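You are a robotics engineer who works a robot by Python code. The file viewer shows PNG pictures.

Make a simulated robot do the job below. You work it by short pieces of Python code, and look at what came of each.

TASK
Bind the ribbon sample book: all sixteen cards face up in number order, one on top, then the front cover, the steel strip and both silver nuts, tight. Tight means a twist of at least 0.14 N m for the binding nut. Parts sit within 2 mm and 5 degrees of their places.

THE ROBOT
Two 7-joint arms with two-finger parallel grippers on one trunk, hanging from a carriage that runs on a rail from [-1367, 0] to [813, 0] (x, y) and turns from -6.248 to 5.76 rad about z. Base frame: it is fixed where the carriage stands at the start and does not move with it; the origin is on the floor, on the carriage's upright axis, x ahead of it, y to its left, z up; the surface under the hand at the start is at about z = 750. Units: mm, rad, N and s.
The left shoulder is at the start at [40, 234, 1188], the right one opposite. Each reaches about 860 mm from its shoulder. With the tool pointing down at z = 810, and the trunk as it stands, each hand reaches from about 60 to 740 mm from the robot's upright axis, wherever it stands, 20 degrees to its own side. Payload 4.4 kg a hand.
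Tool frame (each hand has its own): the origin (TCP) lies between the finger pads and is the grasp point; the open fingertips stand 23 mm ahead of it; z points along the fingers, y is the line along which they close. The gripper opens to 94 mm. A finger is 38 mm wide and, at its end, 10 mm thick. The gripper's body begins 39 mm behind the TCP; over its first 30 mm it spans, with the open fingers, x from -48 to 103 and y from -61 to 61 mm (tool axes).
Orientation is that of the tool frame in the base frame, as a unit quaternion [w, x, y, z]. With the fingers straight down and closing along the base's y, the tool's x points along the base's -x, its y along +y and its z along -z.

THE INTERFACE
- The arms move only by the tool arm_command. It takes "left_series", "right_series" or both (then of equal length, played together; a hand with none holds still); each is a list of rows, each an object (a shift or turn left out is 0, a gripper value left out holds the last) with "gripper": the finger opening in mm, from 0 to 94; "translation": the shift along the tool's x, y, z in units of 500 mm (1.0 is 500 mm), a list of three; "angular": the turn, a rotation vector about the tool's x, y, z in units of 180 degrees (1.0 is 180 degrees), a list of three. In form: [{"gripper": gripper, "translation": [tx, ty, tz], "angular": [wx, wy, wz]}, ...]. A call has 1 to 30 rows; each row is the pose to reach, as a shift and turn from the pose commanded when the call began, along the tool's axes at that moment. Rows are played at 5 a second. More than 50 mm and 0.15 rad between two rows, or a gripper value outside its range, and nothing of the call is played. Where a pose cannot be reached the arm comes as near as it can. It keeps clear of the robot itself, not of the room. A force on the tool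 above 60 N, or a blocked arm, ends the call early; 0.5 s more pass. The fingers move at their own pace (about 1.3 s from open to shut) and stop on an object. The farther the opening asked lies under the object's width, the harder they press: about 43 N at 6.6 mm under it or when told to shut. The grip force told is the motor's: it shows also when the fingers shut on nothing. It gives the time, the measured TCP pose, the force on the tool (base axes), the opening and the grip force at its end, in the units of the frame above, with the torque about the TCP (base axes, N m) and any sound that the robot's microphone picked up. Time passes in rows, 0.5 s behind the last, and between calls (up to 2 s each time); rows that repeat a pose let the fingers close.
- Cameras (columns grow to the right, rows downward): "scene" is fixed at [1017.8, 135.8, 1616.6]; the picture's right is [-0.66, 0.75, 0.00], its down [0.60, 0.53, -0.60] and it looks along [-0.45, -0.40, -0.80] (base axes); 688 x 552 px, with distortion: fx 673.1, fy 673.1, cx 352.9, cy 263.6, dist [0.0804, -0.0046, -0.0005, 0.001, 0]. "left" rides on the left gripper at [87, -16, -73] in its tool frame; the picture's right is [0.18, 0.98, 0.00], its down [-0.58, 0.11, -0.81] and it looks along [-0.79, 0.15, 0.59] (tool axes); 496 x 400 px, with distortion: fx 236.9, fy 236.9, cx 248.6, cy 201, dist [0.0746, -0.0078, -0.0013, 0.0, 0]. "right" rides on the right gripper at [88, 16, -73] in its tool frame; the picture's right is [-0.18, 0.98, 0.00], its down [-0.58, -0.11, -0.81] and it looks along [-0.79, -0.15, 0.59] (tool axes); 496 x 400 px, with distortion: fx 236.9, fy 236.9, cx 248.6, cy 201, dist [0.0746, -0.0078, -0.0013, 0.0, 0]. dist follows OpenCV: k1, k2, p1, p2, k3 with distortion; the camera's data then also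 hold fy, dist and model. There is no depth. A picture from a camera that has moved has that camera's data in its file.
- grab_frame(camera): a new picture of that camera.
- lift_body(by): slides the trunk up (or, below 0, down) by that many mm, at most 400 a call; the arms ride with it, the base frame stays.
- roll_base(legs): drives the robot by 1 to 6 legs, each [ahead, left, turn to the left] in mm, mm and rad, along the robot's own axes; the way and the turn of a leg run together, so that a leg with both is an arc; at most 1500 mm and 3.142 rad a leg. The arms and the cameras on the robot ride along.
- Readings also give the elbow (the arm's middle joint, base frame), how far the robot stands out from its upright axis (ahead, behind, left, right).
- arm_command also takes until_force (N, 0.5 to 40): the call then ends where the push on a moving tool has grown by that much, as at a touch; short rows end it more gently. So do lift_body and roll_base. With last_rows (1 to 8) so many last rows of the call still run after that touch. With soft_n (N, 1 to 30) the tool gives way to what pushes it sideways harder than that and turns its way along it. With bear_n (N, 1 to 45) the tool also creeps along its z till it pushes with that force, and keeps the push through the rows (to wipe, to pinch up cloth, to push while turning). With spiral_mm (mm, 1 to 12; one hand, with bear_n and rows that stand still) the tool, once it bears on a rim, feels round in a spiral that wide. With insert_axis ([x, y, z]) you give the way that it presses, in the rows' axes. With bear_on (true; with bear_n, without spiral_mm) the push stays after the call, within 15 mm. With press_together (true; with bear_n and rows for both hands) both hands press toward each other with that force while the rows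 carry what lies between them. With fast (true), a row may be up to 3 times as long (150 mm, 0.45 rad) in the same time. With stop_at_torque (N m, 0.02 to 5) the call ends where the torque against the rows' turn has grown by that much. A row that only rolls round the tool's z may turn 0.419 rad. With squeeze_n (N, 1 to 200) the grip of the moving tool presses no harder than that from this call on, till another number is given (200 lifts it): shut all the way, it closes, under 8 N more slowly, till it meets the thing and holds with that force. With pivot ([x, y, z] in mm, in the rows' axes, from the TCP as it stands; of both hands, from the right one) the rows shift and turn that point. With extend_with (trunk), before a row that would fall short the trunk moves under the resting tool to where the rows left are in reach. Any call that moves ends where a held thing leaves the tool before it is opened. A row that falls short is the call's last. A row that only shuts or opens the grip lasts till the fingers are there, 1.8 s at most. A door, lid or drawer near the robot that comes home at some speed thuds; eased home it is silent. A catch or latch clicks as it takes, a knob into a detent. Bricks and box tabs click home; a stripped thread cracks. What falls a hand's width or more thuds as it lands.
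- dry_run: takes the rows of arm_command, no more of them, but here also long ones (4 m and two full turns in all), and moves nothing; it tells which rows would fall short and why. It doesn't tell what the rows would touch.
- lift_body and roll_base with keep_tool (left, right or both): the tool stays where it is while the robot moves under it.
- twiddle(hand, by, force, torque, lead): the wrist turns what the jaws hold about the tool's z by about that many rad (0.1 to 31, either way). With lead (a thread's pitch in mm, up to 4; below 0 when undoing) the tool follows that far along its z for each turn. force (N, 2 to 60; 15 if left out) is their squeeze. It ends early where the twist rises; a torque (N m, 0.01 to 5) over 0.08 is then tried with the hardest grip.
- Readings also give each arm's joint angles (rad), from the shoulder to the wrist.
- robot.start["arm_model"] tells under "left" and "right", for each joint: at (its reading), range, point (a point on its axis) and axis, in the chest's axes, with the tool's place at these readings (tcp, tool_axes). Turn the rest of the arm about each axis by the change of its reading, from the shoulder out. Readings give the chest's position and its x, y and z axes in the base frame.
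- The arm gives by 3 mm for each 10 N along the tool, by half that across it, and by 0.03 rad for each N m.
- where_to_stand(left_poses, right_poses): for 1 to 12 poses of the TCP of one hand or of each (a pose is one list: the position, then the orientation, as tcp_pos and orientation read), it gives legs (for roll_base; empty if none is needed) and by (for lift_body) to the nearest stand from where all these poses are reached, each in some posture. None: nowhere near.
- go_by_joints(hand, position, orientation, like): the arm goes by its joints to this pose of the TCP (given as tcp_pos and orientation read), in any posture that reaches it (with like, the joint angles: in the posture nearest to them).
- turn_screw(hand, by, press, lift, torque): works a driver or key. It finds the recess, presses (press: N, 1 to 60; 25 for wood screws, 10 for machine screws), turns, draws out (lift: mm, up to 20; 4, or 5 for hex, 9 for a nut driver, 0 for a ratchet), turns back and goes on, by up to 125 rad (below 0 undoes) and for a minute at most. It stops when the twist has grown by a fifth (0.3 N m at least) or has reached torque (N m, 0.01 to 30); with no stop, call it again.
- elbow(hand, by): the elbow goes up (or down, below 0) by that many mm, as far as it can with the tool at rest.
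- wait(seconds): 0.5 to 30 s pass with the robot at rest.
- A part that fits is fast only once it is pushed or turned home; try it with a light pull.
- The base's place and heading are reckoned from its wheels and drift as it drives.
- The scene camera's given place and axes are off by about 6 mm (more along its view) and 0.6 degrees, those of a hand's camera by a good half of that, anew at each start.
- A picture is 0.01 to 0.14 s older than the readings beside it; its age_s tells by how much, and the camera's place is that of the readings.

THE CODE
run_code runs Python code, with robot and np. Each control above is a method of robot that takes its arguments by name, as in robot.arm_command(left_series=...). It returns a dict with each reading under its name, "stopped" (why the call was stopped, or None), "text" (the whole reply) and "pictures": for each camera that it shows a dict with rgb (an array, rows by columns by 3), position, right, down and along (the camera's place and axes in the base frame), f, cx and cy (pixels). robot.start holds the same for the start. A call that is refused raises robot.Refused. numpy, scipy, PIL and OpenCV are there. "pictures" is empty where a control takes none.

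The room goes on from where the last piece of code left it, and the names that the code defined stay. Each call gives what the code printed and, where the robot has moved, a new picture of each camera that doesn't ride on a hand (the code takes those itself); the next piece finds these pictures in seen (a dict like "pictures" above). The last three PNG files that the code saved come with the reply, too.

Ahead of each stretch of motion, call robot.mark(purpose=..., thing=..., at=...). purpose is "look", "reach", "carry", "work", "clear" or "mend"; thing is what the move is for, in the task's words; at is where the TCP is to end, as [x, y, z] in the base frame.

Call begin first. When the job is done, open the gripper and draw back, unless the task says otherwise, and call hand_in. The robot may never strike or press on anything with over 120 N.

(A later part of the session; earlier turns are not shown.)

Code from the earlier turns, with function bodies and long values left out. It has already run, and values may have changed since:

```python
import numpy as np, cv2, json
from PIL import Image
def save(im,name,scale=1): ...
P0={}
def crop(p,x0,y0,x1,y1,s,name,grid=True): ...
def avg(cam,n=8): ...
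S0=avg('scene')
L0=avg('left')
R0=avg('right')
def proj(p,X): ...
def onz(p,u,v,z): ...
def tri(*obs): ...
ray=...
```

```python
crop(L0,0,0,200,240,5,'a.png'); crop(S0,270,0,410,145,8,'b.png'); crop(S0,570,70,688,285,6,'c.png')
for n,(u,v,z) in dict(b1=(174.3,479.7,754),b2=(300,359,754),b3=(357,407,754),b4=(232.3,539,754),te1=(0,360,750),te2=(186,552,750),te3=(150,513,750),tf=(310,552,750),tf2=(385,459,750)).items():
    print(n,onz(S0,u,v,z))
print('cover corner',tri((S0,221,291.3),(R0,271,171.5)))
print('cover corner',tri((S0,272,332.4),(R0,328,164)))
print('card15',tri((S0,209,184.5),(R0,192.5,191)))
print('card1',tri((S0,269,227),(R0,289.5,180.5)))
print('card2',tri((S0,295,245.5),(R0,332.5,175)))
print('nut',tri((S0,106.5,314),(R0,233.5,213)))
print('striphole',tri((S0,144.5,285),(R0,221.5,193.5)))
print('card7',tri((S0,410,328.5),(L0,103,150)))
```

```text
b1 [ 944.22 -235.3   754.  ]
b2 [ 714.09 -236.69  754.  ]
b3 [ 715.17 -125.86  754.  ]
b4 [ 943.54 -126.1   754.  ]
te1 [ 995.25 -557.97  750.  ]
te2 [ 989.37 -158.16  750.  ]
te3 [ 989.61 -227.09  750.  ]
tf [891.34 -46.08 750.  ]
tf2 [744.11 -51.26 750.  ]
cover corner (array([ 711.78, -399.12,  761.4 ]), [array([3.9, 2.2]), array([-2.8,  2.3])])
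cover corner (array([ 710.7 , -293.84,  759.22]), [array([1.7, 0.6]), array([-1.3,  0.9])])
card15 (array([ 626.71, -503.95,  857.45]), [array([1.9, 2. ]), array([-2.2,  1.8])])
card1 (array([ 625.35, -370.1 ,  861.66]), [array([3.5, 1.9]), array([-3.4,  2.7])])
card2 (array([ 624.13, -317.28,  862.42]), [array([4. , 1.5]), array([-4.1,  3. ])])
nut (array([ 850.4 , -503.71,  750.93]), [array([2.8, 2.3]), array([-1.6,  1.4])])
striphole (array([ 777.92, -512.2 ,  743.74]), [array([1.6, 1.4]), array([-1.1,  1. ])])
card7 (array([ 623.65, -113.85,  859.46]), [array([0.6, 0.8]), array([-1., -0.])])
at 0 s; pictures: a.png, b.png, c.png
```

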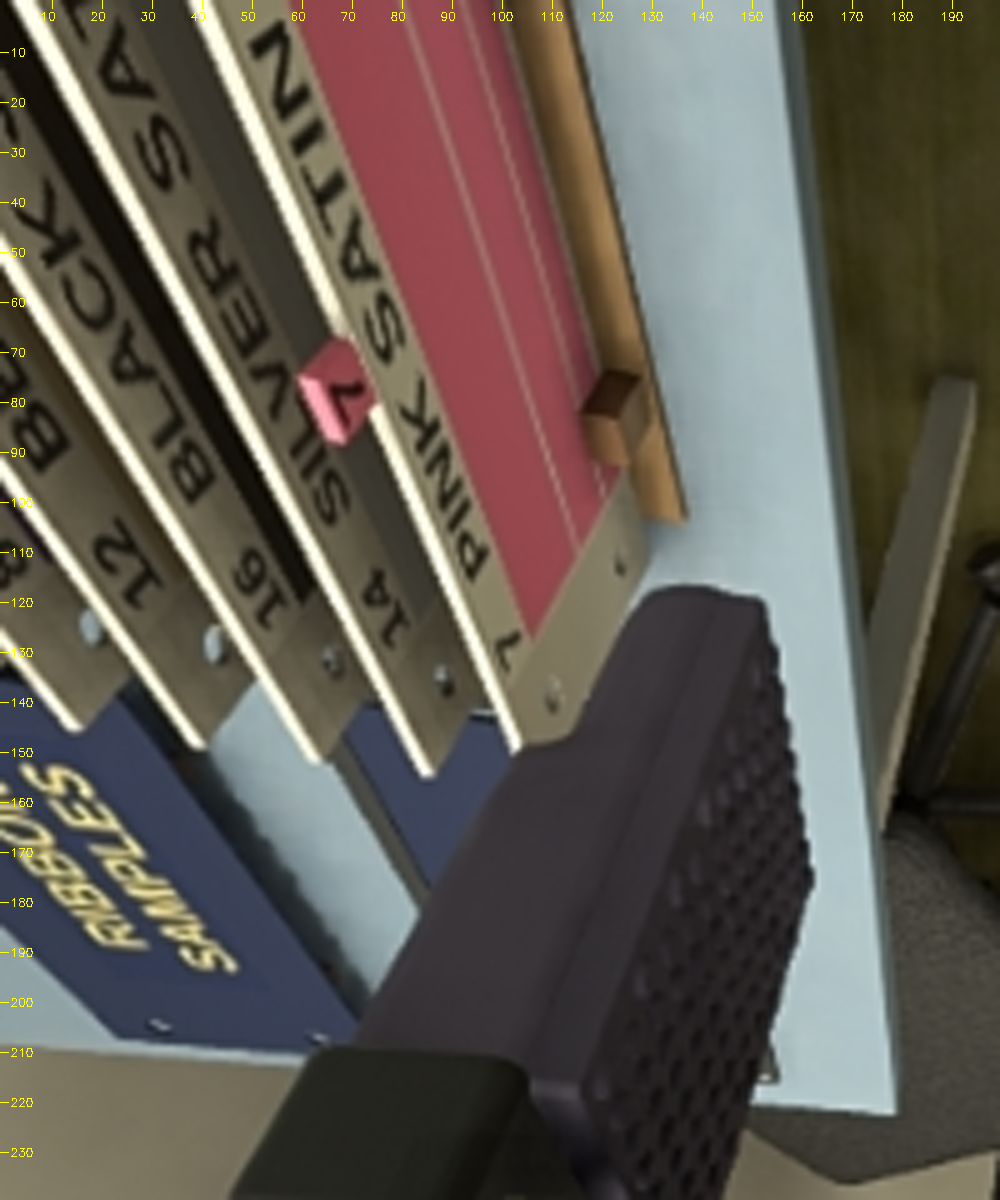

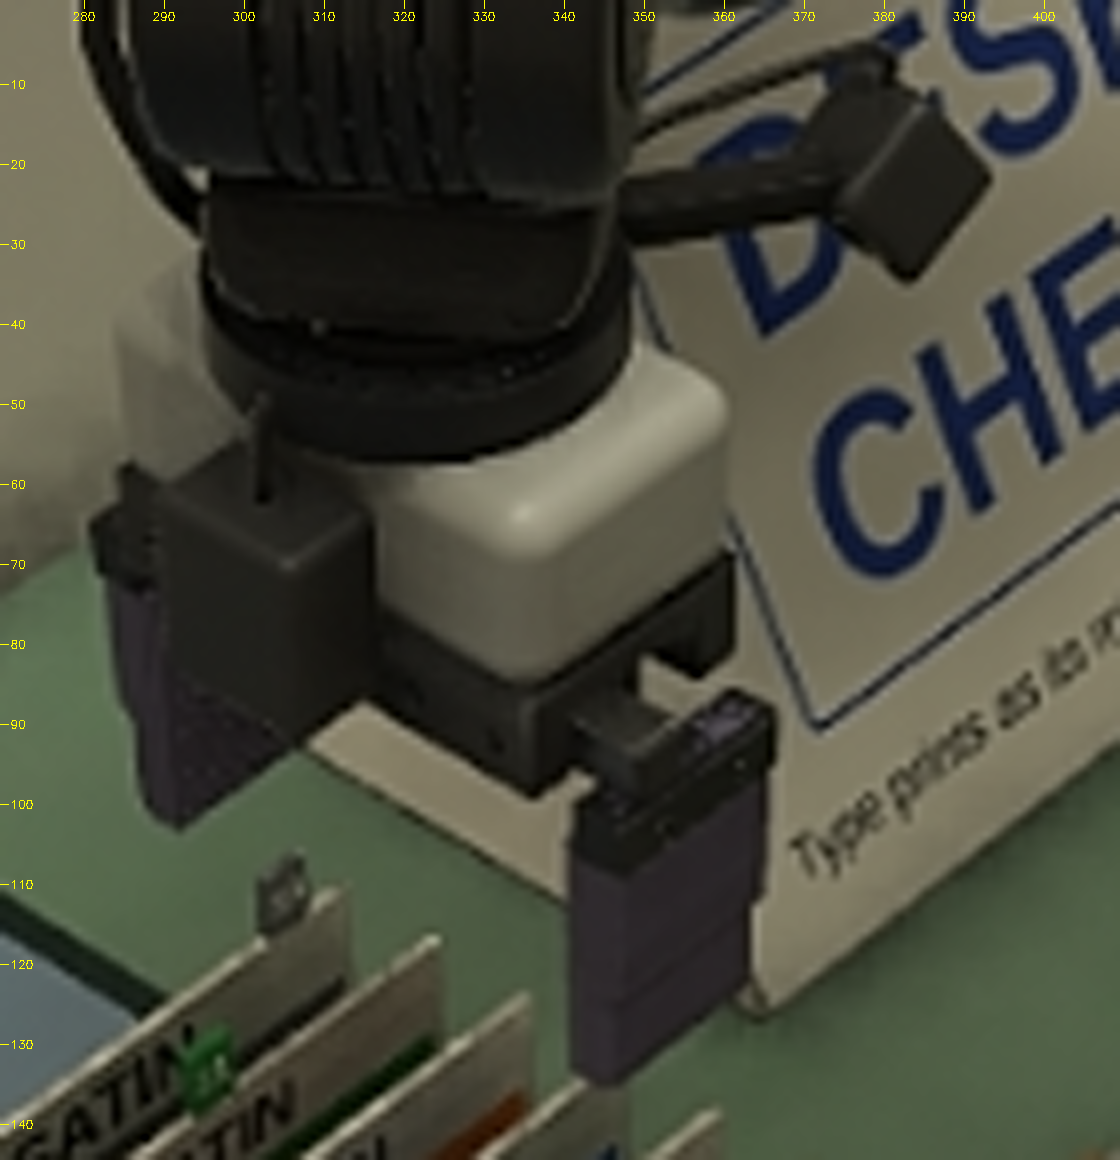

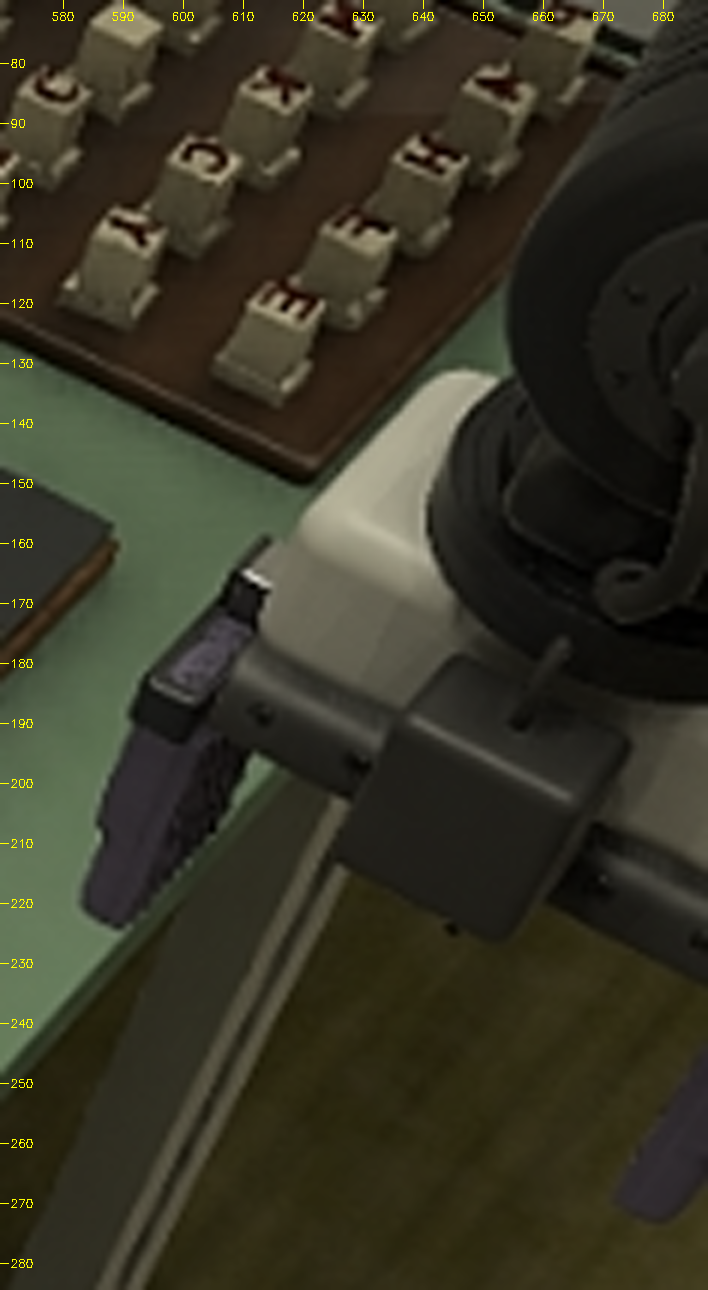

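```python
from scipy.spatial.transform import Rotation as Rot
from scipy.optimize import least_squares
AM=robot.start['arm_model']
def rv(v): return Rot.from_rotvec(v).as_matrix()
def rod(a,t):
    a=a/np.linalg.norm(a);K=np.array([[0,-a[2],a[1]],[a[2],0,-a[0]],[-a[1],a[0],0]]);return np.eye(3)+np.sin(t)*K+(1-np.cos(t))*K@K
def fk(h,q):
    m=AM[h];R=np.eye(3);t=np.zeros(3);pts=[];axs=[]
    for i in range(7):
        p=np.array(m['point'][i]);a=np.array(m['axis'][i])
        pts.append(R@p+t);axs.append(R@a)
        Ri=rod(a,q[i]-m['at'][i]); t=t+R@(p-Ri@p); R=R@Ri
    T=np.array(m['tool_axes']).T
    return R@np.array(m['tcp'])+t,R@T,np.array(pts),np.array(axs)
def ik(h,p,Rt,q0,w=0.02,qref=None,marg=0.03):
    rg=np.array(AM[h]['range']);q=np.array(q0,float); qref=q.copy() if qref is None else qref
    for it in range(120):
        P,R,pts,axs=fk(h,q)
        e=np.r_[(p-P)/300,Rot.from_matrix(Rt@R.T).as_rotvec()]
        J=np.r_[np.cross(axs,P-pts).T/300,axs.T]
        free=np.ones(7)
        for k in range(3):
            Jf=J*free
            Ji=Jf.T@np.linalg.inv(Jf@Jf.T+1e-4*np.eye(6))
            dq=Ji@e+(np.eye(7)-Ji@Jf)@((qref-q)*w*free)
            bad=((q+dq<rg[:,0]+marg)&(dq<0))|((q+dq>rg[:,1]-marg)&(dq>0))
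            if not (bad&(free>0)).any(): break
            free[bad]=0
        dq*=min(1,0.3/(np.abs(dq).max()+1e-9))
        q=np.clip(q+dq,rg[:,0]+marg,rg[:,1]-marg)
        if np.linalg.norm(e)<1e-4 and it>8: break
    return q,np.linalg.norm(e)
def chest(X0,hd,L): return np.array([X0,0,1188.2+L]),rv([0,0,hd])
Rdown=np.diag([-1.,1,-1])
Rplace=rv([0,np.radians(12),0])@rv([np.pi/2,0,0])@Rdown
print(Rplace)
rg=np.array(AM['right']['range']); mid=rg.mean(1)
for X0,hd,L in [(200,0,0),(200,0,100),(250,0,100),(300,0,100),(300,0,200),(250,0,200),(300,-0.3,100),(350,-0.3,150),(400,-0.5,150),(450,-0.8,150),(350,0.3,150)]:
    c,Rc=chest(X0,hd,L); print(X0,hd,L)
    for nm,p,R in [('c7',[450,-113,850],Rdown),('c7up',[450,-113,980],Rdown),('c15',[450,-504,850],Rdown),('c15up',[450,-504,980],Rdown),('pl',[775,-228,825],Rplace)]:
        q,e=ik('right',Rc.T@(np.array(p)-c),Rc.T@R,AM['right']['at'],w=0.1,qref=mid)
        el=Rc@fk('right',q)[2][3]+c
        print('   ',nm,q,round(e,3),el.round())
```

```text
[[-0.98  0.21 -0.  ]
 [ 0.    0.    1.  ]
 [ 0.21  0.98 -0.  ]]
200 0 0
    c7 [ 1.66  0.05 -2.5   1.9   1.62 -0.73  1.69] 0.481 [ 616. -235. 1199.]
    c7up [ 2.1  -0.01 -2.45  1.9   2.33 -0.86  1.21] 0.624 [ 575. -210. 1357.]
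    c15 [ 0.06  1.81 -0.89  2.17  1.26 -0.76  0.61] 0.0 [ 255. -604. 1255.]
    c15up [ 0.4   2.06 -0.93  2.3   1.62 -0.93  0.4 ] 0.0 [ 198. -577. 1337.]
    pl [ 0.58  0.2   0.14  0.84  1.62 -1.81  0.08] 0.0 [ 466. -312.  898.]
200 0 100
    c7 [-0.01  0.42 -0.81  2.23  0.29 -1.89  0.95] 0.0 [ 257. -366.  937.]
    c7up [ 1.76  0.02 -2.5   1.9   1.8  -0.73  1.57] 0.527 [ 613. -224. 1335.]
    c15 [-0.28  1.54 -0.62  1.98  1.08 -0.78  0.62] 0.0 [ 257. -608. 1254.]
    c15up [ 0.13  1.88 -0.92  2.21  1.34 -0.77  0.57] 0.0 [ 247. -599. 1380.]
    pl [ 0.68  0.09  0.65  0.48  1.   -1.89 -0.29] 0.087 [ 492. -285. 1014.]
250 0 100
    c7 [-0.17  0.41 -0.8   2.31  0.16 -1.9   0.92] 0.0 [ 253. -363.  937.]
    c7up [ 1.71 -0.11 -2.52  1.9   1.79 -0.72  1.7 ] 0.633 [ 660. -175. 1315.]
    c15 [-0.14  1.64 -0.94  2.05  0.94 -0.62  0.78] 0.0 [ 309. -610. 1287.]
    c15up [ 0.19  1.97 -1.12  2.3   1.23 -0.65  0.63] 0.0 [ 281. -590. 1408.]
    pl [ 0.54  0.15  0.32  0.59  1.39 -1.87 -0.24] 0.0 [ 506. -300.  988.]
300 0 100
    c7 [-0.33  0.4  -0.8   2.38  0.03 -1.87  0.88] 0.0 [ 246. -360.  947.]
    c7up [ 1.65 -0.26 -2.52  1.9   1.76 -0.73  1.88] 0.725 [ 698. -119. 1291.]
    c15 [-0.05  1.7  -1.18  2.11  0.72 -0.52  0.97] 0.0 [ 353. -610. 1306.]
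    c15up [ 0.23  2.04 -1.3   2.37  1.07 -0.53  0.7 ] 0.0 [ 316. -582. 1430.]
    pl [ 0.31  0.22  0.09  0.93  1.7  -1.78 -0.1 ] 0.0 [ 481. -320.  951.]
300 0 200
    c7 [-0.38  0.38 -0.76  2.08 -0.   -1.55  0.83] 0.0 [ 231. -353. 1049.]
    c7up [ 1.04  0.2  -2.24  1.9   0.94 -1.21  2.  ] 0.515 [ 651. -285. 1183.]
    c15 [-0.35  1.4  -0.85  1.84  0.72 -0.56  0.81] 0.0 [ 330. -600. 1301.]
    c15up [ 0.03  1.77 -1.24  2.18  0.77 -0.52  0.95] 0.0 [ 349. -607. 1435.]
    pl [ 0.5   0.1   0.67  0.42  0.97 -1.88 -0.52] 0.09 [ 540. -290. 1075.]
250 0 200
    c7 [-0.24  0.37 -0.76  2.02  0.09 -1.59  0.83] 0.0 [ 227. -351. 1036.]
    c7up [-0.06  0.46 -0.89  2.39  0.26 -1.98  1.05] 0.0 [ 289. -379. 1041.]
    c15 [-0.3   1.33 -0.74  1.78  0.89 -0.68  0.61] 0.0 [ 280. -593. 1277.]
    c15up [-0.08  1.72 -0.99  2.12  0.98 -0.61  0.79] 0.0 [ 309. -608. 1418.]
    pl [ 0.51  0.04  0.72  0.58  0.93 -1.88 -0.4 ] 0.206 [ 492. -268. 1073.]
300 -0.3 100
    c7 [-0.14  0.33 -0.95  2.28  0.08 -1.93  0.71] 0.0 [ 210. -318.  926.]
    c7up [ 1.77 -0.37 -2.49  1.9   1.83 -0.68  1.61] 0.588 [ 640. -191. 1330.]
    c15 [-0.06  1.33 -0.65  2.03  0.98 -1.09  0.38] 0.0 [ 180. -584. 1179.]
    c15up [ 0.04  1.65 -0.61  2.27  1.25 -1.09  0.45] 0.0 [ 182. -601. 1303.]
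    pl [ 0.77 -0.05  0.58  0.2   0.81 -1.87 -0.45] 0.001 [ 538. -316. 1038.]
350 -0.3 150
    c7 [-0.32  0.38 -0.93  2.21 -0.04 -1.73  0.68] 0.0 [ 196. -318.  993.]
    c7up [ 1.41 -0.33 -2.5   1.9   1.35 -0.89  2.  ] 0.594 [ 685. -204. 1258.]
    c15 [-0.15  1.34 -0.76  1.97  0.87 -0.9   0.42] 0.0 [ 219. -582. 1230.]
    c15up [ 0.01  1.7  -0.83  2.26  1.07 -0.87  0.52] 0.0 [ 228. -600. 1363.]
    pl [ 0.66 -0.04  0.57  0.25  0.81 -1.88 -0.54] 0.003 [ 557. -310. 1057.]
400 -0.5 150
    c7 [-0.34  0.41 -1.01  2.23 -0.09 -1.71  0.54] 0.0 [ 172. -285.  999.]
    c7up [ 1.27 -0.36 -2.45  1.9   1.26 -1.07  1.92] 0.617 [ 677. -247. 1214.]
    c15 [-0.06  1.2  -0.7   1.94  0.86 -1.08  0.18] 0.0 [ 172. -532. 1182.]
    c15up [-0.03  1.5  -0.6   2.24  1.08 -1.14  0.3 ] 0.0 [ 166. -563. 1292.]
    pl [ 0.7  -0.13  0.5   0.11  0.7  -1.85 -0.6 ] 0.003 [ 569. -322. 1071.]
450 -0.8 150
    c7 [-0.29  0.47 -1.12  2.24 -0.07 -1.69  0.36] 0.0 [ 145. -231. 1003.]
    c7up [ 1.19 -0.37 -2.45  1.9   1.2  -1.16  1.68] 0.635 [ 635. -306. 1188.]
    c15 [ 0.2   0.97 -0.79  1.85  0.83 -1.31 -0.11] 0.0 [ 145. -447. 1116.]
    c15up [ 0.32  1.14 -0.71  2.14  1.03 -1.51  0.  ] 0.0 [ 126. -478. 1179.]
    pl [ 0.49 -0.28 -0.01  0.52  1.01 -1.97 -0.38] 0.082 [ 521. -261. 1035.]
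350 0.3 150
    c7 [-0.75  0.35 -0.61  2.32 -0.19 -1.52  0.98] 0.0 [ 276. -386. 1059.]
    c7up [ 1.24  0.34 -2.45  1.9   1.51 -0.71  1.63] 0.896 [ 807. -214. 1199.]
    c15 [-0.43  1.58 -1.42  1.98 -0.64 -0.48  2.45] 0.0 [ 562. -572. 1312.]
    c15up [ 0.88  2.23 -2.35  2.28  0.57 -0.35  0.87] 0.0 [ 381. -560. 1457.]
    pl [-0.09  0.33  0.31  1.11  1.88 -1.71 -0.22] 0.0 [ 495. -335.  985.]
at 0 s; pictures: none, as the robot has not moved
```

```python
import time,itertools
def arm_geo(h):
    m=AM[h];P=np.array(m['point']);A=np.array(m['axis'])
    def closest(p1,a1,p2,a2):
        M=np.c_[a1,-a2];s=np.linalg.lstsq(M,p2-p1,rcond=None)[0];return p1+s[0]*a1,p2+s[1]*a2
    for i in range(6):
        a,b=closest(P[i],A[i],P[i+1],A[i+1]);print(i,a,np.linalg.norm(a-b).round(1))
    print('tcp',m['tcp'])
arm_geo('right')
pl=rv([0,np.radians(12),0])@rv([np.radians(84),0,0])@Rdown
def quat(R):
    q=Rot.from_matrix(R).as_quat();return [float(q[3]),float(q[0]),float(q[1]),float(q[2])]
def Rq(q): return Rot.from_quat([q[1],q[2],q[3],q[0]]).as_matrix()
poses=[[450,-113,850]+quat(Rdown),[450,-113,910]+quat(Rdown),[450,-504,850]+quat(Rdown),[450,-504,910]+quat(Rdown),[775,-228,820]+quat(pl)]
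print(robot.where_to_stand(right_poses=poses)['text'])
print(robot.where_to_stand(left_poses=poses)['text'])
r=robot.dry_run(right_series=[{'translation':[0,0,0.1]},{'translation':[0,0.3,0.1]}]);print(r)
```

```text
0 [  40.  -234.3    0. ] 0.0
1 [  40.04 -234.3     0.03] 0.0
2 [ 175.6  -538.83 -170.77] 31.2
3 [ 204.4  -531.12 -161.67] 31.2
4 [ 470.84 -390.75  -34.15] 0.1
5 [ 470.88 -390.77  -34.2 ] 0.0
tcp [470.9, -390.9, -196.2]
legs: [[150.3, -0.1, 0.0]]
by: -200.0
legs: [[450.0, -0.2, 0.0], [0.0, 0.0, -1.571]]
by: 100.0
{'stopped': None, 'text': 'every row is in reach', 'every row is in reach': '', 'pictures': {}}
at 0 s; pictures: scene
```

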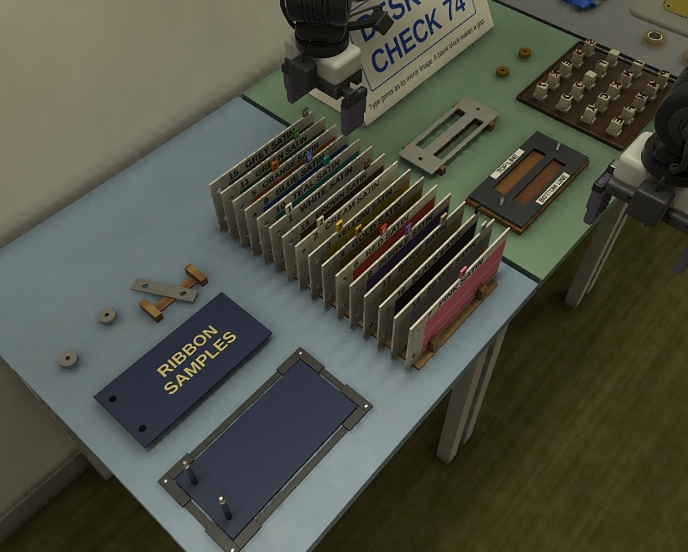

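```python
from scipy.optimize import brentq
GEO={}
for h in ['left','right']:
    m=AM[h];P=np.array(m['point']);A=np.array(m['axis']);A=A/np.linalg.norm(A,axis=1)[:,None]
    S=P[1];W=P[5];T=np.array(m['tool_axes']).T
    qs=np.linspace(m['range'][3][0],m['range'][3][1],400)
    Ws=np.array([P[3]+rod(A[3],q-m['at'][3])@(W-P[3]) for q in qs]);ds=np.linalg.norm(Ws-S,axis=1)
    GEO[h]=dict(P=P,A=A,S=S,W=W,T=T,qs=qs,ds=ds,at=np.array(m['at']),rg=np.array(m['range']))
    print(h,ds.max(),qs[ds.argmax()],ds.min())
def euler3(Rs,a1,a2,a3):
    # R=rod(a1,t1)rod(a2,t2)rod(a3,t3); a1 perp a2, a2 perp a3 ; returns two solution sets (N,2,3)
    v=Rs@a3; c=v@a1
    A_=a1@a3;B_=a1@np.cross(a2,a3);ph=np.arctan2(B_,A_);ac=np.arccos(np.clip(c/np.hypot(A_,B_),-1,1))
    out=[]
    for s in (1,-1):
        t2=ph+s*ac
        R2=Rot.from_rotvec(t2[:,None]*a2).as_matrix();u=R2@a3
        up=u-np.outer(u@a1,a1);vp=v-np.outer(c,a1)
        t1=np.arctan2(np.cross(up,vp)@a1,(up*vp).sum(1))
        R1=Rot.from_rotvec(t1[:,None]*a1).as_matrix()
        R3=np.transpose(R1@R2,(0,2,1))@Rs
        t3=Rot.from_matrix(R3).as_rotvec()@a3
        out.append(np.c_[t1,t2,t3])
    return np.stack(out,1)
def wrapto(q,rg):
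    mid=rg.mean(1);return (q-mid+np.pi)%(2*np.pi)-np.pi+mid
PSI=np.radians(np.arange(-180,180,5))
def ikall(h,p,R,psi=PSI):
    g=GEO[h];A=g['A'];P=g['P'];S=g['S']
    W=p-162*R[:,2];d=np.linalg.norm(W-S);i0=g['ds'].argmax()
    if d>g['ds'].max() or d<g['ds'][-1]: return None
    q4=np.interp(-d,-g['ds'][i0:],g['qs'][i0:]);R4=rod(A[3],q4-g['at'][3])
    w0=(P[3]+R4@(g['W']-P[3])-S);w0/=np.linalg.norm(w0);n=(W-S)/d
    e0=P[3]-S;e0p=e0-w0*(e0@w0);e0p/=np.linalg.norm(e0p)
    dn=np.array([0,0,-1.]) if abs(n[2])<0.999 else np.array([-1.,0,0]);e1=dn-n*(dn@n);e1/=np.linalg.norm(e1)
    R0=np.c_[n,e1,np.cross(n,e1)]@np.c_[w0,e0p,np.cross(w0,e0p)].T
    Rs=Rot.from_rotvec(psi[:,None]*n).as_matrix()@R0
    sh=euler3(Rs,A[0],A[1],A[2])+g['at'][:3]
    Rw=np.transpose(Rs@R4,(0,2,1))@(R@g['T'].T)
    wr=euler3(Rw,A[4],A[5],A[6])+g['at'][4:]
    Q=np.zeros((len(psi),4,7))
    for i in range(2):
        for j in range(2):
            Q[:,2*i+j]=wrapto(np.c_[sh[:,i],np.full(len(psi),q4),wr[:,j]],g['rg'])
    marg=np.minimum(Q-g['rg'][:,0],g['rg'][:,1]-Q).min(2)
    E=S+Rs@e0
    return Q,marg,E,W
def boxd(X,lo,hi): return np.linalg.norm(np.maximum(np.maximum(lo-X,X-hi),0),axis=-1)
def clear(E,W,S):
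    t=np.linspace(0,0.8,8)[None,:,None]
    F=E[:,None]*(1-t)+W*t; U=E[:,None]*(1-t)+S*t; X=np.concatenate([F,U],1)
    d=np.minimum(boxd(X,np.array([390,-510,700]),np.array([630,-110,872])),np.minimum(X[...,1]+735,X[...,2]-790))
    d=np.minimum(d,boxd(X,np.array([-50,-720,700]),np.array([340,-560,980])))
    return d.min(1)
def evalpose(h,st,p,R):
    c,Rc=chest(*st);r=ikall(h,Rc.T@(np.array(p,float)-c),Rc.T@R)
    if r is None: return None
    Q,marg,E,W=r;E=E@Rc.T+c;W=Rc@W+c;S=Rc@GEO[h]['S']+c
    return Q,marg,E,clear(E,W,S)
Q,marg,E,cl=evalpose('right',(0,0,0),[470.9,-390.7,991.7],Rdown)
i,j=np.unravel_index(np.abs(Q-GEO['right']['at']).sum(2).argmin(),marg.shape);print(Q[i,j],E[i],np.degrees(PSI[i]))
key=[([450,-113,850],Rdown),([460,-113,905],Rdown),([450,-504,850],Rdown),([460,-504,905],Rdown),([750,-504,920],Rdown),([750,-113,920],Rdown),([775,-228,815],pl),([775,-228,860],pl)]
res=[];t0=time.time()
for h in ['right','left']:
  for X0 in range(150,820,60):
    for hd in np.radians(np.arange(-200,31,15)):
      for L in range(-100,401,75):
        sc=9
        for p,R in key[::-1]:
            r=evalpose(h,(X0,hd,L),p,R)
            if r is None: sc=-9;break
            Q,marg,E,cl=r
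            s=np.minimum(marg[:,:].max(1),(cl-70)/150).max();sc=min(sc,s)
            if sc<0:break
        if sc>0:res.append((round(sc,2),h,X0,round(np.degrees(hd)),L))
res.sort(reverse=True);print(time.time()-t0)
for h in ['right','left']: print([r for r in res if r[1]==h][:30])
```

```text
left 702.7644044143756 0.17777285714285712 279.75520359118923
right 702.9028958420616 0.17777285714285712 279.73768370075027
[ 0.65  0.92 -0.39  1.9   1.16 -2.04  0.57] [ 205.84 -524.87 1016.94] -55.0
26.56307888031006
[(np.float64(0.25), 'right', 810, 10, 275), (np.float64(0.25), 'right', 750, 25, 275), (np.float64(0.25), 'right', 690, 25, 275), (np.float64(0.25), 'right', 630, 25, 275), (np.float64(0.25), 'right', 570, 25, 275), (np.float64(0.25), 'right', 570, 10, 275), (np.float64(0.25), 'right', 510, 25, 275), (np.float64(0.24), 'right', 810, 25, 200), (np.float64(0.24), 'right', 810, -5, 275), (np.float64(0.24), 'right', 810, -20, 275), (np.float64(0.24), 'right', 810, -35, 275), (np.float64(0.24), 'right', 750, 10, 275), (np.float64(0.24), 'right', 750, -5, 275), (np.float64(0.24), 'right', 750, -20, 275), (np.float64(0.24), 'right', 750, -35, 275), (np.float64(0.24), 'right', 690, 10, 275), (np.float64(0.24), 'right', 690, -5, 275), (np.float64(0.24), 'right', 690, -20, 275), (np.float64(0.24), 'right', 630, 10, 275), (np.float64(0.24), 'right', 630, -5, 275), (np.float64(0.24), 'right', 630, -20, 275), (np.float64(0.24), 'right', 570, -5, 275), (np.float64(0.24), 'right', 510, 10, 275), (np.float64(0.24), 'right', 510, 10, 200), (np.float64(0.24), 'right', 450, 25, 275), (np.float64(0.24), 'right', 450, 25, 200), (np.float64(0.23), 'right', 810, 10, 200), (np.float64(0.23), 'right', 810, -50, 275), (np.float64(0.23), 'right', 690, -35, 275), (np.float64(0.23), 'right', 570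, -5, 200)]
[(np.float64(0.25), 'left', 810, -200, 275), (np.float64(0.25), 'left', 750, -200, 275), (np.float64(0.25), 'left', 690, -185, 275), (np.float64(0.25), 'left', 630, -170, 275), (np.float64(0.25), 'left', 570, -125, 275), (np.float64(0.25), 'left', 570, -140, 275), (np.float64(0.25), 'left', 570, -155, 275), (np.float64(0.25), 'left', 510, -125, 275), (np.float64(0.25), 'left', 510, -140, 275), (np.float64(0.24), 'left', 810, -155, 275), (np.float64(0.24), 'left', 810, -170, 275), (np.float64(0.24), 'left', 810, -185, 275), (np.float64(0.24), 'left', 750, -140, 275), (np.float64(0.24), 'left', 750, -155, 275), (np.float64(0.24), 'left', 750, -170, 275), (np.float64(0.24), 'left', 750, -185, 275), (np.float64(0.24), 'left', 690, -125, 275), (np.float64(0.24), 'left', 690, -140, 275), (np.float64(0.24), 'left', 690, -155, 275), (np.float64(0.24), 'left', 690, -170, 275), (np.float64(0.24), 'left', 690, -200, 275), (np.float64(0.24), 'left', 690, -200, 200), (np.float64(0.24), 'left', 630, -125, 275), (np.float64(0.24), 'left', 630, -140, 275), (np.float64(0.24), 'left', 630, -155, 275), (np.float64(0.24), 'left', 630, -185, 275), (np.float64(0.24), 'left', 630, -185, 200), (np.float64(0.24), 'left', 570, -170, 275), (np.float64(0.24), 'left', 570, -170, 200), (np.float64(0.24), 'left', 510, -155, 275)]
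at 0 s; pictures: none, as the robot has not moved
```

```python
def show(h,st,keys):
    print(h,st)
    for p,R in keys:
        r=evalpose(h,(st[0],np.radians(st[1]),st[2]),p,R)
        if r is None: print('  ',p,'none');continue
        Q,marg,E,cl=r
        ok=marg.max(1)>0.05
        s=np.minimum(marg.max(1),(cl-70)/150);i=s.argmax();j=marg[i].argmax()
        ps=np.degrees(PSI[ok]).round().astype(int)
        seg=np.split(ps,np.where(np.diff(ps)>6)[0]+1) if len(ps) else []
        print('  ',np.array(p),'psi',[(int(a[0]),int(a[-1])) for a in seg],'mincl',cl[ok].min().round() if ok.any() else None,'best',round(np.degrees(PSI[i])),Q[i,j],E[i].round(),marg[i,j].round(2))
key2=key+[([930,-483,775],Rdown),([930,-147,830],Rdown),([725,-348,810],rv([0,np.radians(-80),0])@rv([0,0,np.pi/2])@Rdown)]
for st in [(450,0,200),(520,0,230),(570,0,250),(600,-20,250),(650,-45,250)]: show('right',st,key2)
```

```text
right (450, 0, 200)
   [ 450 -113  850] psi [(-35, 110)] mincl 151.0 best -10 [ 0.37  0.53 -2.14  2.13  0.06 -1.49  2.05] [ 597. -400. 1068.] 0.39
   [ 460 -113  905] psi [(-40, 95)] mincl 173.0 best -25 [ 0.56  0.44 -2.3   2.3   0.15 -1.62  2.23] [ 657. -374. 1082.] 0.21
   [ 450 -504  850] psi [(-180, -180), (-105, 65), (165, 175)] mincl 121.0 best 175 [-0.73  1.45 -0.89  1.88 -0.13 -0.4   1.61] [ 458. -603. 1324.] 0.42
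   [ 460 -504  905] psi [(-90, 75), (170, 175)] mincl 125.0 best -60 [-0.77  0.01  0.92  2.04  0.59 -1.53 -0.79] [ 243. -262. 1106.] 0.38
   [ 750 -504  920] psi [(-135, 125)] mincl 136.0 best -85 [-0.38  1.03 -0.07  1.81  0.94 -1.27  0.25] [ 447. -554. 1196.] 0.71
   [ 750 -113  920] psi [(-125, 30)] mincl 142.0 best -95 [ 1.09  0.55 -2.04  2.05 -2.32  1.19 -1.39] [ 779. -407. 1222.] 0.47
   [ 775 -228  815] psi [(-160, -5)] mincl 57.0 best -150 [ 0.79  0.6  -2.32  0.99  0.57  1.28  1.97] [ 704. -428. 1148.] 0.25
   [ 775 -228  860] psi [(-155, -10)] mincl 71.0 best -135 [ 0.79  0.78 -2.07  1.24  0.32  1.11  2.08] [ 681. -478. 1176.] 0.49
   [ 930 -483  775] psi [(-155, 125)] mincl 175.0 best -125 [ 0.88  0.7  -1.88  0.72  1.81 -0.68 -0.  ] [ 720. -452. 1186.] 0.68
   [ 930 -147  830] psi [(-135, 30)] mincl 158.0 best -85 [ 0.86  0.45 -1.62  1.29  1.01 -1.08  1.  ] [ 756. -368. 1159.] 0.85
   [ 725 -348  810] psi [(-180, 0), (70, 85), (175, 175)] mincl 5.0 best -180 [ 0.62  0.72 -2.4   1.45  2.17  1.7  -2.02] [ 643. -465. 1134.] 0.17
right (520, 0, 230)
   [ 450 -113  850] psi [(-10, 115)] mincl 153.0 best 25 [ 0.05  0.57 -1.96  1.98 -0.16 -1.44  1.92] [ 564. -410. 1086.] 0.53
   [ 460 -113  905] psi [(-10, 100)] mincl 198.0 best 10 [ 0.25  0.51 -2.19  2.17 -0.07 -1.61  2.1 ] [ 626. -394. 1085.] 0.34
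   [ 450 -504  850] psi [(-105, 40), (140, 170)] mincl 135.0 best 160 [-0.65  1.35 -1.12  1.74 -0.53 -0.4   1.97] [ 504. -593. 1322.] 0.5
   [ 460 -504  905] psi [(-95, 50), (150, 160)] mincl 129.0 best 155 [-0.41  1.51 -1.43  1.92 -0.61 -0.49  2.11] [ 542. -606. 1367.] 0.59
   [ 750 -504  920] psi [(-145, 115)] mincl 132.0 best -70 [-0.56  0.69  0.26  1.86  0.73 -1.39 -0.01] [ 434. -479. 1162.] 0.59
   [ 750 -113  920] psi [(-115, 40)] mincl 184.0 best -90 [ 0.97  0.53 -2.12  2.1   0.63 -1.23  1.9 ] [ 828. -401. 1215.] 0.41
   [ 775 -228  815] psi [(-165, -10)] mincl 73.0 best -155 [ 0.65  0.62 -2.26  1.    0.53  1.26  1.86] [ 738. -433. 1153.] 0.31
   [ 775 -228  860] psi [(-160, -15)] mincl 87.0 best -140 [ 0.62  0.8  -2.    1.25  0.28  1.09  1.98] [ 713. -484. 1183.] 0.56
   [ 930 -483  775] psi [(-155, 120)] mincl 174.0 best -120 [ 0.69  0.81 -1.66  0.92  1.49 -0.63  0.17] [ 737. -485. 1201.] 0.88
   [ 930 -147  830] psi [(-130, 30)] mincl 170.0 best -80 [ 0.71  0.5  -1.57  1.43  0.83 -1.1   1.11] [ 785. -388. 1159.] 0.91
   [ 725 -348  810] psi [(-180, -25), (30, 50), (145, 175)] mincl 12.0 best -180 [ 0.05  0.8  -1.64  1.33 -1.44 -1.44  1.05] [ 572. -482. 1136.] 0.56
right (570, 0, 250)
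   [ 450 -113  850] psi [(5, 115)] mincl 154.0 best 65 [-0.51  0.57 -1.38  1.86 -0.42 -1.24  1.54] [ 455. -412. 1145.] 0.65
   [ 460 -113  905] psi [(0, 105)] mincl 199.0 best 35 [-0.06  0.58 -1.96  2.05 -0.27 -1.53  1.92] [ 578. -415. 1110.] 0.46
   [ 450 -504  850] psi [(-110, 30), (125, 165)] mincl 145.0 best 135 [-0.03  1.26 -2.    1.62  2.27  0.58 -0.64] [ 593. -582. 1296.] 0.57
   [ 460 -504  905] psi [(-95, 35), (135, 155)] mincl 135.0 best 150 [ 2.3   1.74  2.09  1.81  2.38  0.48 -0.96] [ 553. -599. 1366.] 0.48
   [ 750 -504  920] psi [(-155, 105)] mincl 132.0 best -60 [-0.6   0.44  0.45  1.87  0.6  -1.45 -0.25] [ 445. -406. 1148.] 0.55
   [ 750 -113  920] psi [(-105, 50)] mincl 214.0 best -80 [ 0.83  0.54 -2.11  2.11  0.49 -1.29  1.94] [ 846. -403. 1199.] 0.4
   [ 775 -228  815] psi [(-175, -15)] mincl 86.0 best -165 [ 0.57  0.6  -2.3   0.97  0.57  1.27  1.77] [ 768. -427. 1156.] 0.27
   [ 775 -228  860] psi [(-170, -20)] mincl 98.0 best -145 [ 0.49  0.81 -1.93  1.24  0.23  1.08  1.92] [ 732. -485. 1186.] 0.63
   [ 930 -483  775] psi [(-160, 115)] mincl 175.0 best -125 [ 0.61  0.86 -1.67  1.    1.4  -0.55  0.27] [ 762. -498. 1217.] 0.9
   [ 930 -147  830] psi [(-125, 30)] mincl 184.0 best -80 [ 0.65  0.53 -1.62  1.5   0.73 -1.07  1.21] [ 814. -397. 1168.] 0.93
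   [ 725 -348  810] psi [(-180, -40), (-5, 25), (115, 175)] mincl 14.0 best -180 [-0.33  0.7  -1.08  1.21 -1.84 -1.25  1.13] [ 524. -453. 1145.] 0.75
right (600, -20, 250)
   [ 450 -113  850] psi [(15, 125)] mincl 157.0 best 50 [-0.1   0.67 -1.86  1.92 -0.29 -1.3   1.54] [ 449. -418. 1129.] 0.6
   [ 460 -113  905] psi [(15, 110)] mincl 203.0 best 35 [ 0.12  0.64 -2.13  2.11 -0.22 -1.49  1.69] [ 506. -432. 1123.] 0.4
   [ 450 -504  850] psi [(-180, 70), (165, 175)] mincl 134.0 best 175 [ 0.15  1.36 -1.78  1.68 -0.16 -0.32  1.42] [ 444. -576. 1331.] 0.79
   [ 460 -504  905] psi [(-180, -170), (-110, 75), (175, 175)] mincl 144.0 best -180 [ 0.04  1.51 -1.61  1.86 -0.   -0.36  1.22] [ 431. -584. 1383.] 0.65
   [ 750 -504  920] psi [(-140, 35), (90, 120)] mincl 137.0 best -95 [ 0.02  1.1  -0.73  1.8   0.87 -1.09  0.24] [ 472. -547. 1249.] 0.72
   [ 750 -113  920] psi [(-105, 50)] mincl 204.0 best -70 [ 0.78  0.39 -2.04  2.04  0.54 -1.37  1.6 ] [ 743. -427. 1175.] 0.48
   [ 775 -228  815] psi [(-150, -5), (110, 130)] mincl 85.0 best -140 [ 0.66  0.42 -2.27  0.85  0.25  1.28  2.01] [ 700. -424. 1147.] 0.3
   [ 775 -228  860] psi [(-150, -15), (120, 125)] mincl 96.0 best -125 [ 0.66  0.6  -2.02  1.14 -0.01  1.12  2.15] [ 670. -475. 1173.] 0.54
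   [ 930 -483  775] psi [(-145, 130)] mincl 180.0 best -110 [ 0.78  0.51 -1.76  0.77  1.43 -0.69  0.05] [ 726. -462. 1192.] 0.74
   [ 930 -147  830] psi [(-120, 30)] mincl 188.0 best -65 [ 0.64  0.26 -1.59  1.34  0.69 -1.17  0.94] [ 742. -370. 1140.] 0.66
   [ 725 -348  810] psi [(-180, 0), (50, 60), (160, 175)] mincl 14.0 best -180 [ 0.36  0.67 -2.12  1.22  1.71  1.45 -2.04] [ 574. -466. 1143.] 0.45
right (650, -45, 250)
   [ 450 -113  850] psi [(-165, -165), (45, 155)] mincl 166.0 best 70 [ 0.03  0.84 -1.91  1.98 -0.24 -1.18  1.11] [ 328. -375. 1165.] 0.53
   [ 460 -113  905] psi [(40, 130)] mincl 212.0 best 55 [ 0.25  0.82 -2.19  2.17 -0.21 -1.35  1.25] [ 368. -410. 1167.] 0.34
   [ 450 -504  850] psi [(-160, 105)] mincl 132.0 best -40 [-0.37  0.26  0.49  1.61  0.4  -1.4  -1.25] [ 361. -200. 1094.] 0.6
   [ 460 -504  905] psi [(-150, 110)] mincl 167.0 best -140 [ 0.64  1.37 -1.79  1.8   0.86 -0.58  0.06] [ 298. -490. 1351.] 0.72
   [ 750 -504  920] psi [(-135, 30)] mincl 180.0 best -95 [ 0.82  0.84 -1.57  1.62  0.99 -1.07  0.15] [ 472. -518. 1253.] 0.89
   [ 750 -113  920] psi [(-100, 60)] mincl 198.0 best -60 [ 0.71  0.27 -2.02  1.99  0.53 -1.45  1.21] [ 623. -407. 1149.] 0.52
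   [ 775 -228  815] psi [(-135, 0), (105, 150)] mincl 92.0 best -125 [ 0.67  0.12 -2.32  0.56 -0.02  1.47  2.19] [ 650. -361. 1131.] 0.25
   [ 775 -228  860] psi [(-135, -15)] mincl 99.0 best -110 [ 0.73  0.31 -2.08  0.95 -0.28  1.3   2.35] [ 614. -422. 1157.] 0.49
   [930, -483, 775] none
   [ 930 -147  830] psi [(-110, 25)] mincl 194.0 best -50 [ 0.55 -0.01 -1.61  1.21  0.59 -1.25  0.62] [ 675. -308. 1119.] 0.39
   [ 725 -348  810] psi [(-160, 35), (95, 115)] mincl 12.0 best -180 [ 0.74  0.32 -2.81  1.15  1.94  1.52 -1.91] [ 593. -427. 1154.] -0.25
at 0 s; pictures: none, as the robot has not moved
```

```python
def tiles(p,pts,name,r=8,s=14,cols=6,marks=None,gain=1.0):
    im=p['rgb'];pad=40;im=cv2.copyMakeBorder(im,pad,pad,pad,pad,cv2.BORDER_CONSTANT);T=[]
    for k,(nm,(u,v)) in enumerate(pts.items()):
        N=2*r*s
        M=np.array([[1/s,0,u+pad-r+0.5/s],[0,1/s,v+pad-r+0.5/s]])
        c=cv2.warpAffine(im,M,(N,N),flags=cv2.INTER_CUBIC|cv2.WARP_INVERSE_MAP)
        c=c.astype(float);lo,hi=c.min(),c.max();c=np.clip((c-lo)*255/(hi-lo+1e-6),0,255).astype(np.uint8).copy()
        cv2.drawMarker(c,(N//2,N//2),(255,0,0),cv2.MARKER_CROSS,s,1)
        for d in range(-r+2,r,2):
            cv2.line(c,(N//2+d*s,0),(N//2+d*s,5),(255,255,0),1);cv2.line(c,(0,N//2+d*s),(5,N//2+d*s),(255,255,0),1)
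        cv2.putText(c,f'{nm} {u:.1f},{v:.1f}',(8,N-6),cv2.FONT_HERSHEY_SIMPLEX,0.42,(0,255,255),1)
        T.append(cv2.copyMakeBorder(c,1,1,1,1,cv2.BORDER_CONSTANT))
    while len(T)%cols:T.append(np.zeros_like(T[0]))
    Image.fromarray(np.vstack([np.hstack(T[i:i+cols]) for i in range(0,len(T),cols)])).save(name)
order=[15,11,5,9,10,1,13,2,3,4,6,8,12,16,14,7]
sa=[(209,184.5),(220.8,192.8),(232.5,201),(244.5,209.8),(257,218.3),(269.3,227.2),(282,236.3),(295.3,245.6),(308.5,255),(322,265),(335.6,275),(349.8,285.2),(364.3,295.7),(379.2,306.6),(394.3,317.3),(410,328.6)]
sb=[(312,110.8),(323.7,117),(335,124),(347,131),(358.7,138.5),(371,145.5),(383.7,153),(396.3,160.5),(409,168),(422.5,176),(436.3,184.6),(450,192.8),(464.3,201),(478.5,210),(493.3,218.7),(508.4,227.5)]
tiles(S0,{str(n):p for n,p in zip(order,sa)}|{'b'+str(n):p for n,p in zip(order,sb)},'a.png',r=6,s=14,cols=8)
ra={15:(192.3,191),11:(211.3,189),5:(230.3,186.7),9:(249.7,184.5),10:(269.2,182.4),1:(289.3,180.3),13:(310.4,177.8),2:(332.3,175),6:(431,164),12:(486,158),8:(458,160)}
la={7:(103,150.3),14:(85.3,154.7),16:(63.7,152.3),12:(40,149.3),8:(15.5,145.7)}
tiles(R0,{str(n):p for n,p in ra.items()}|{'cv4':(271,171.5),'cv3':(328,164),'nut':(233.5,213),'sh':(221.5,193.5)},'b.png')
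tiles(L0,{str(n):p for n,p in la.items()}|{'tabc':(178.8,222.3),'cv1':(23,207.5),'h1':(31.7,204.7),'h2':(63.5,207.3),'rack':(136.8,103.7),'jig':(155,216)},'c.png')
```

```text
at 0 s; pictures: a.png, b.png, c.png
```

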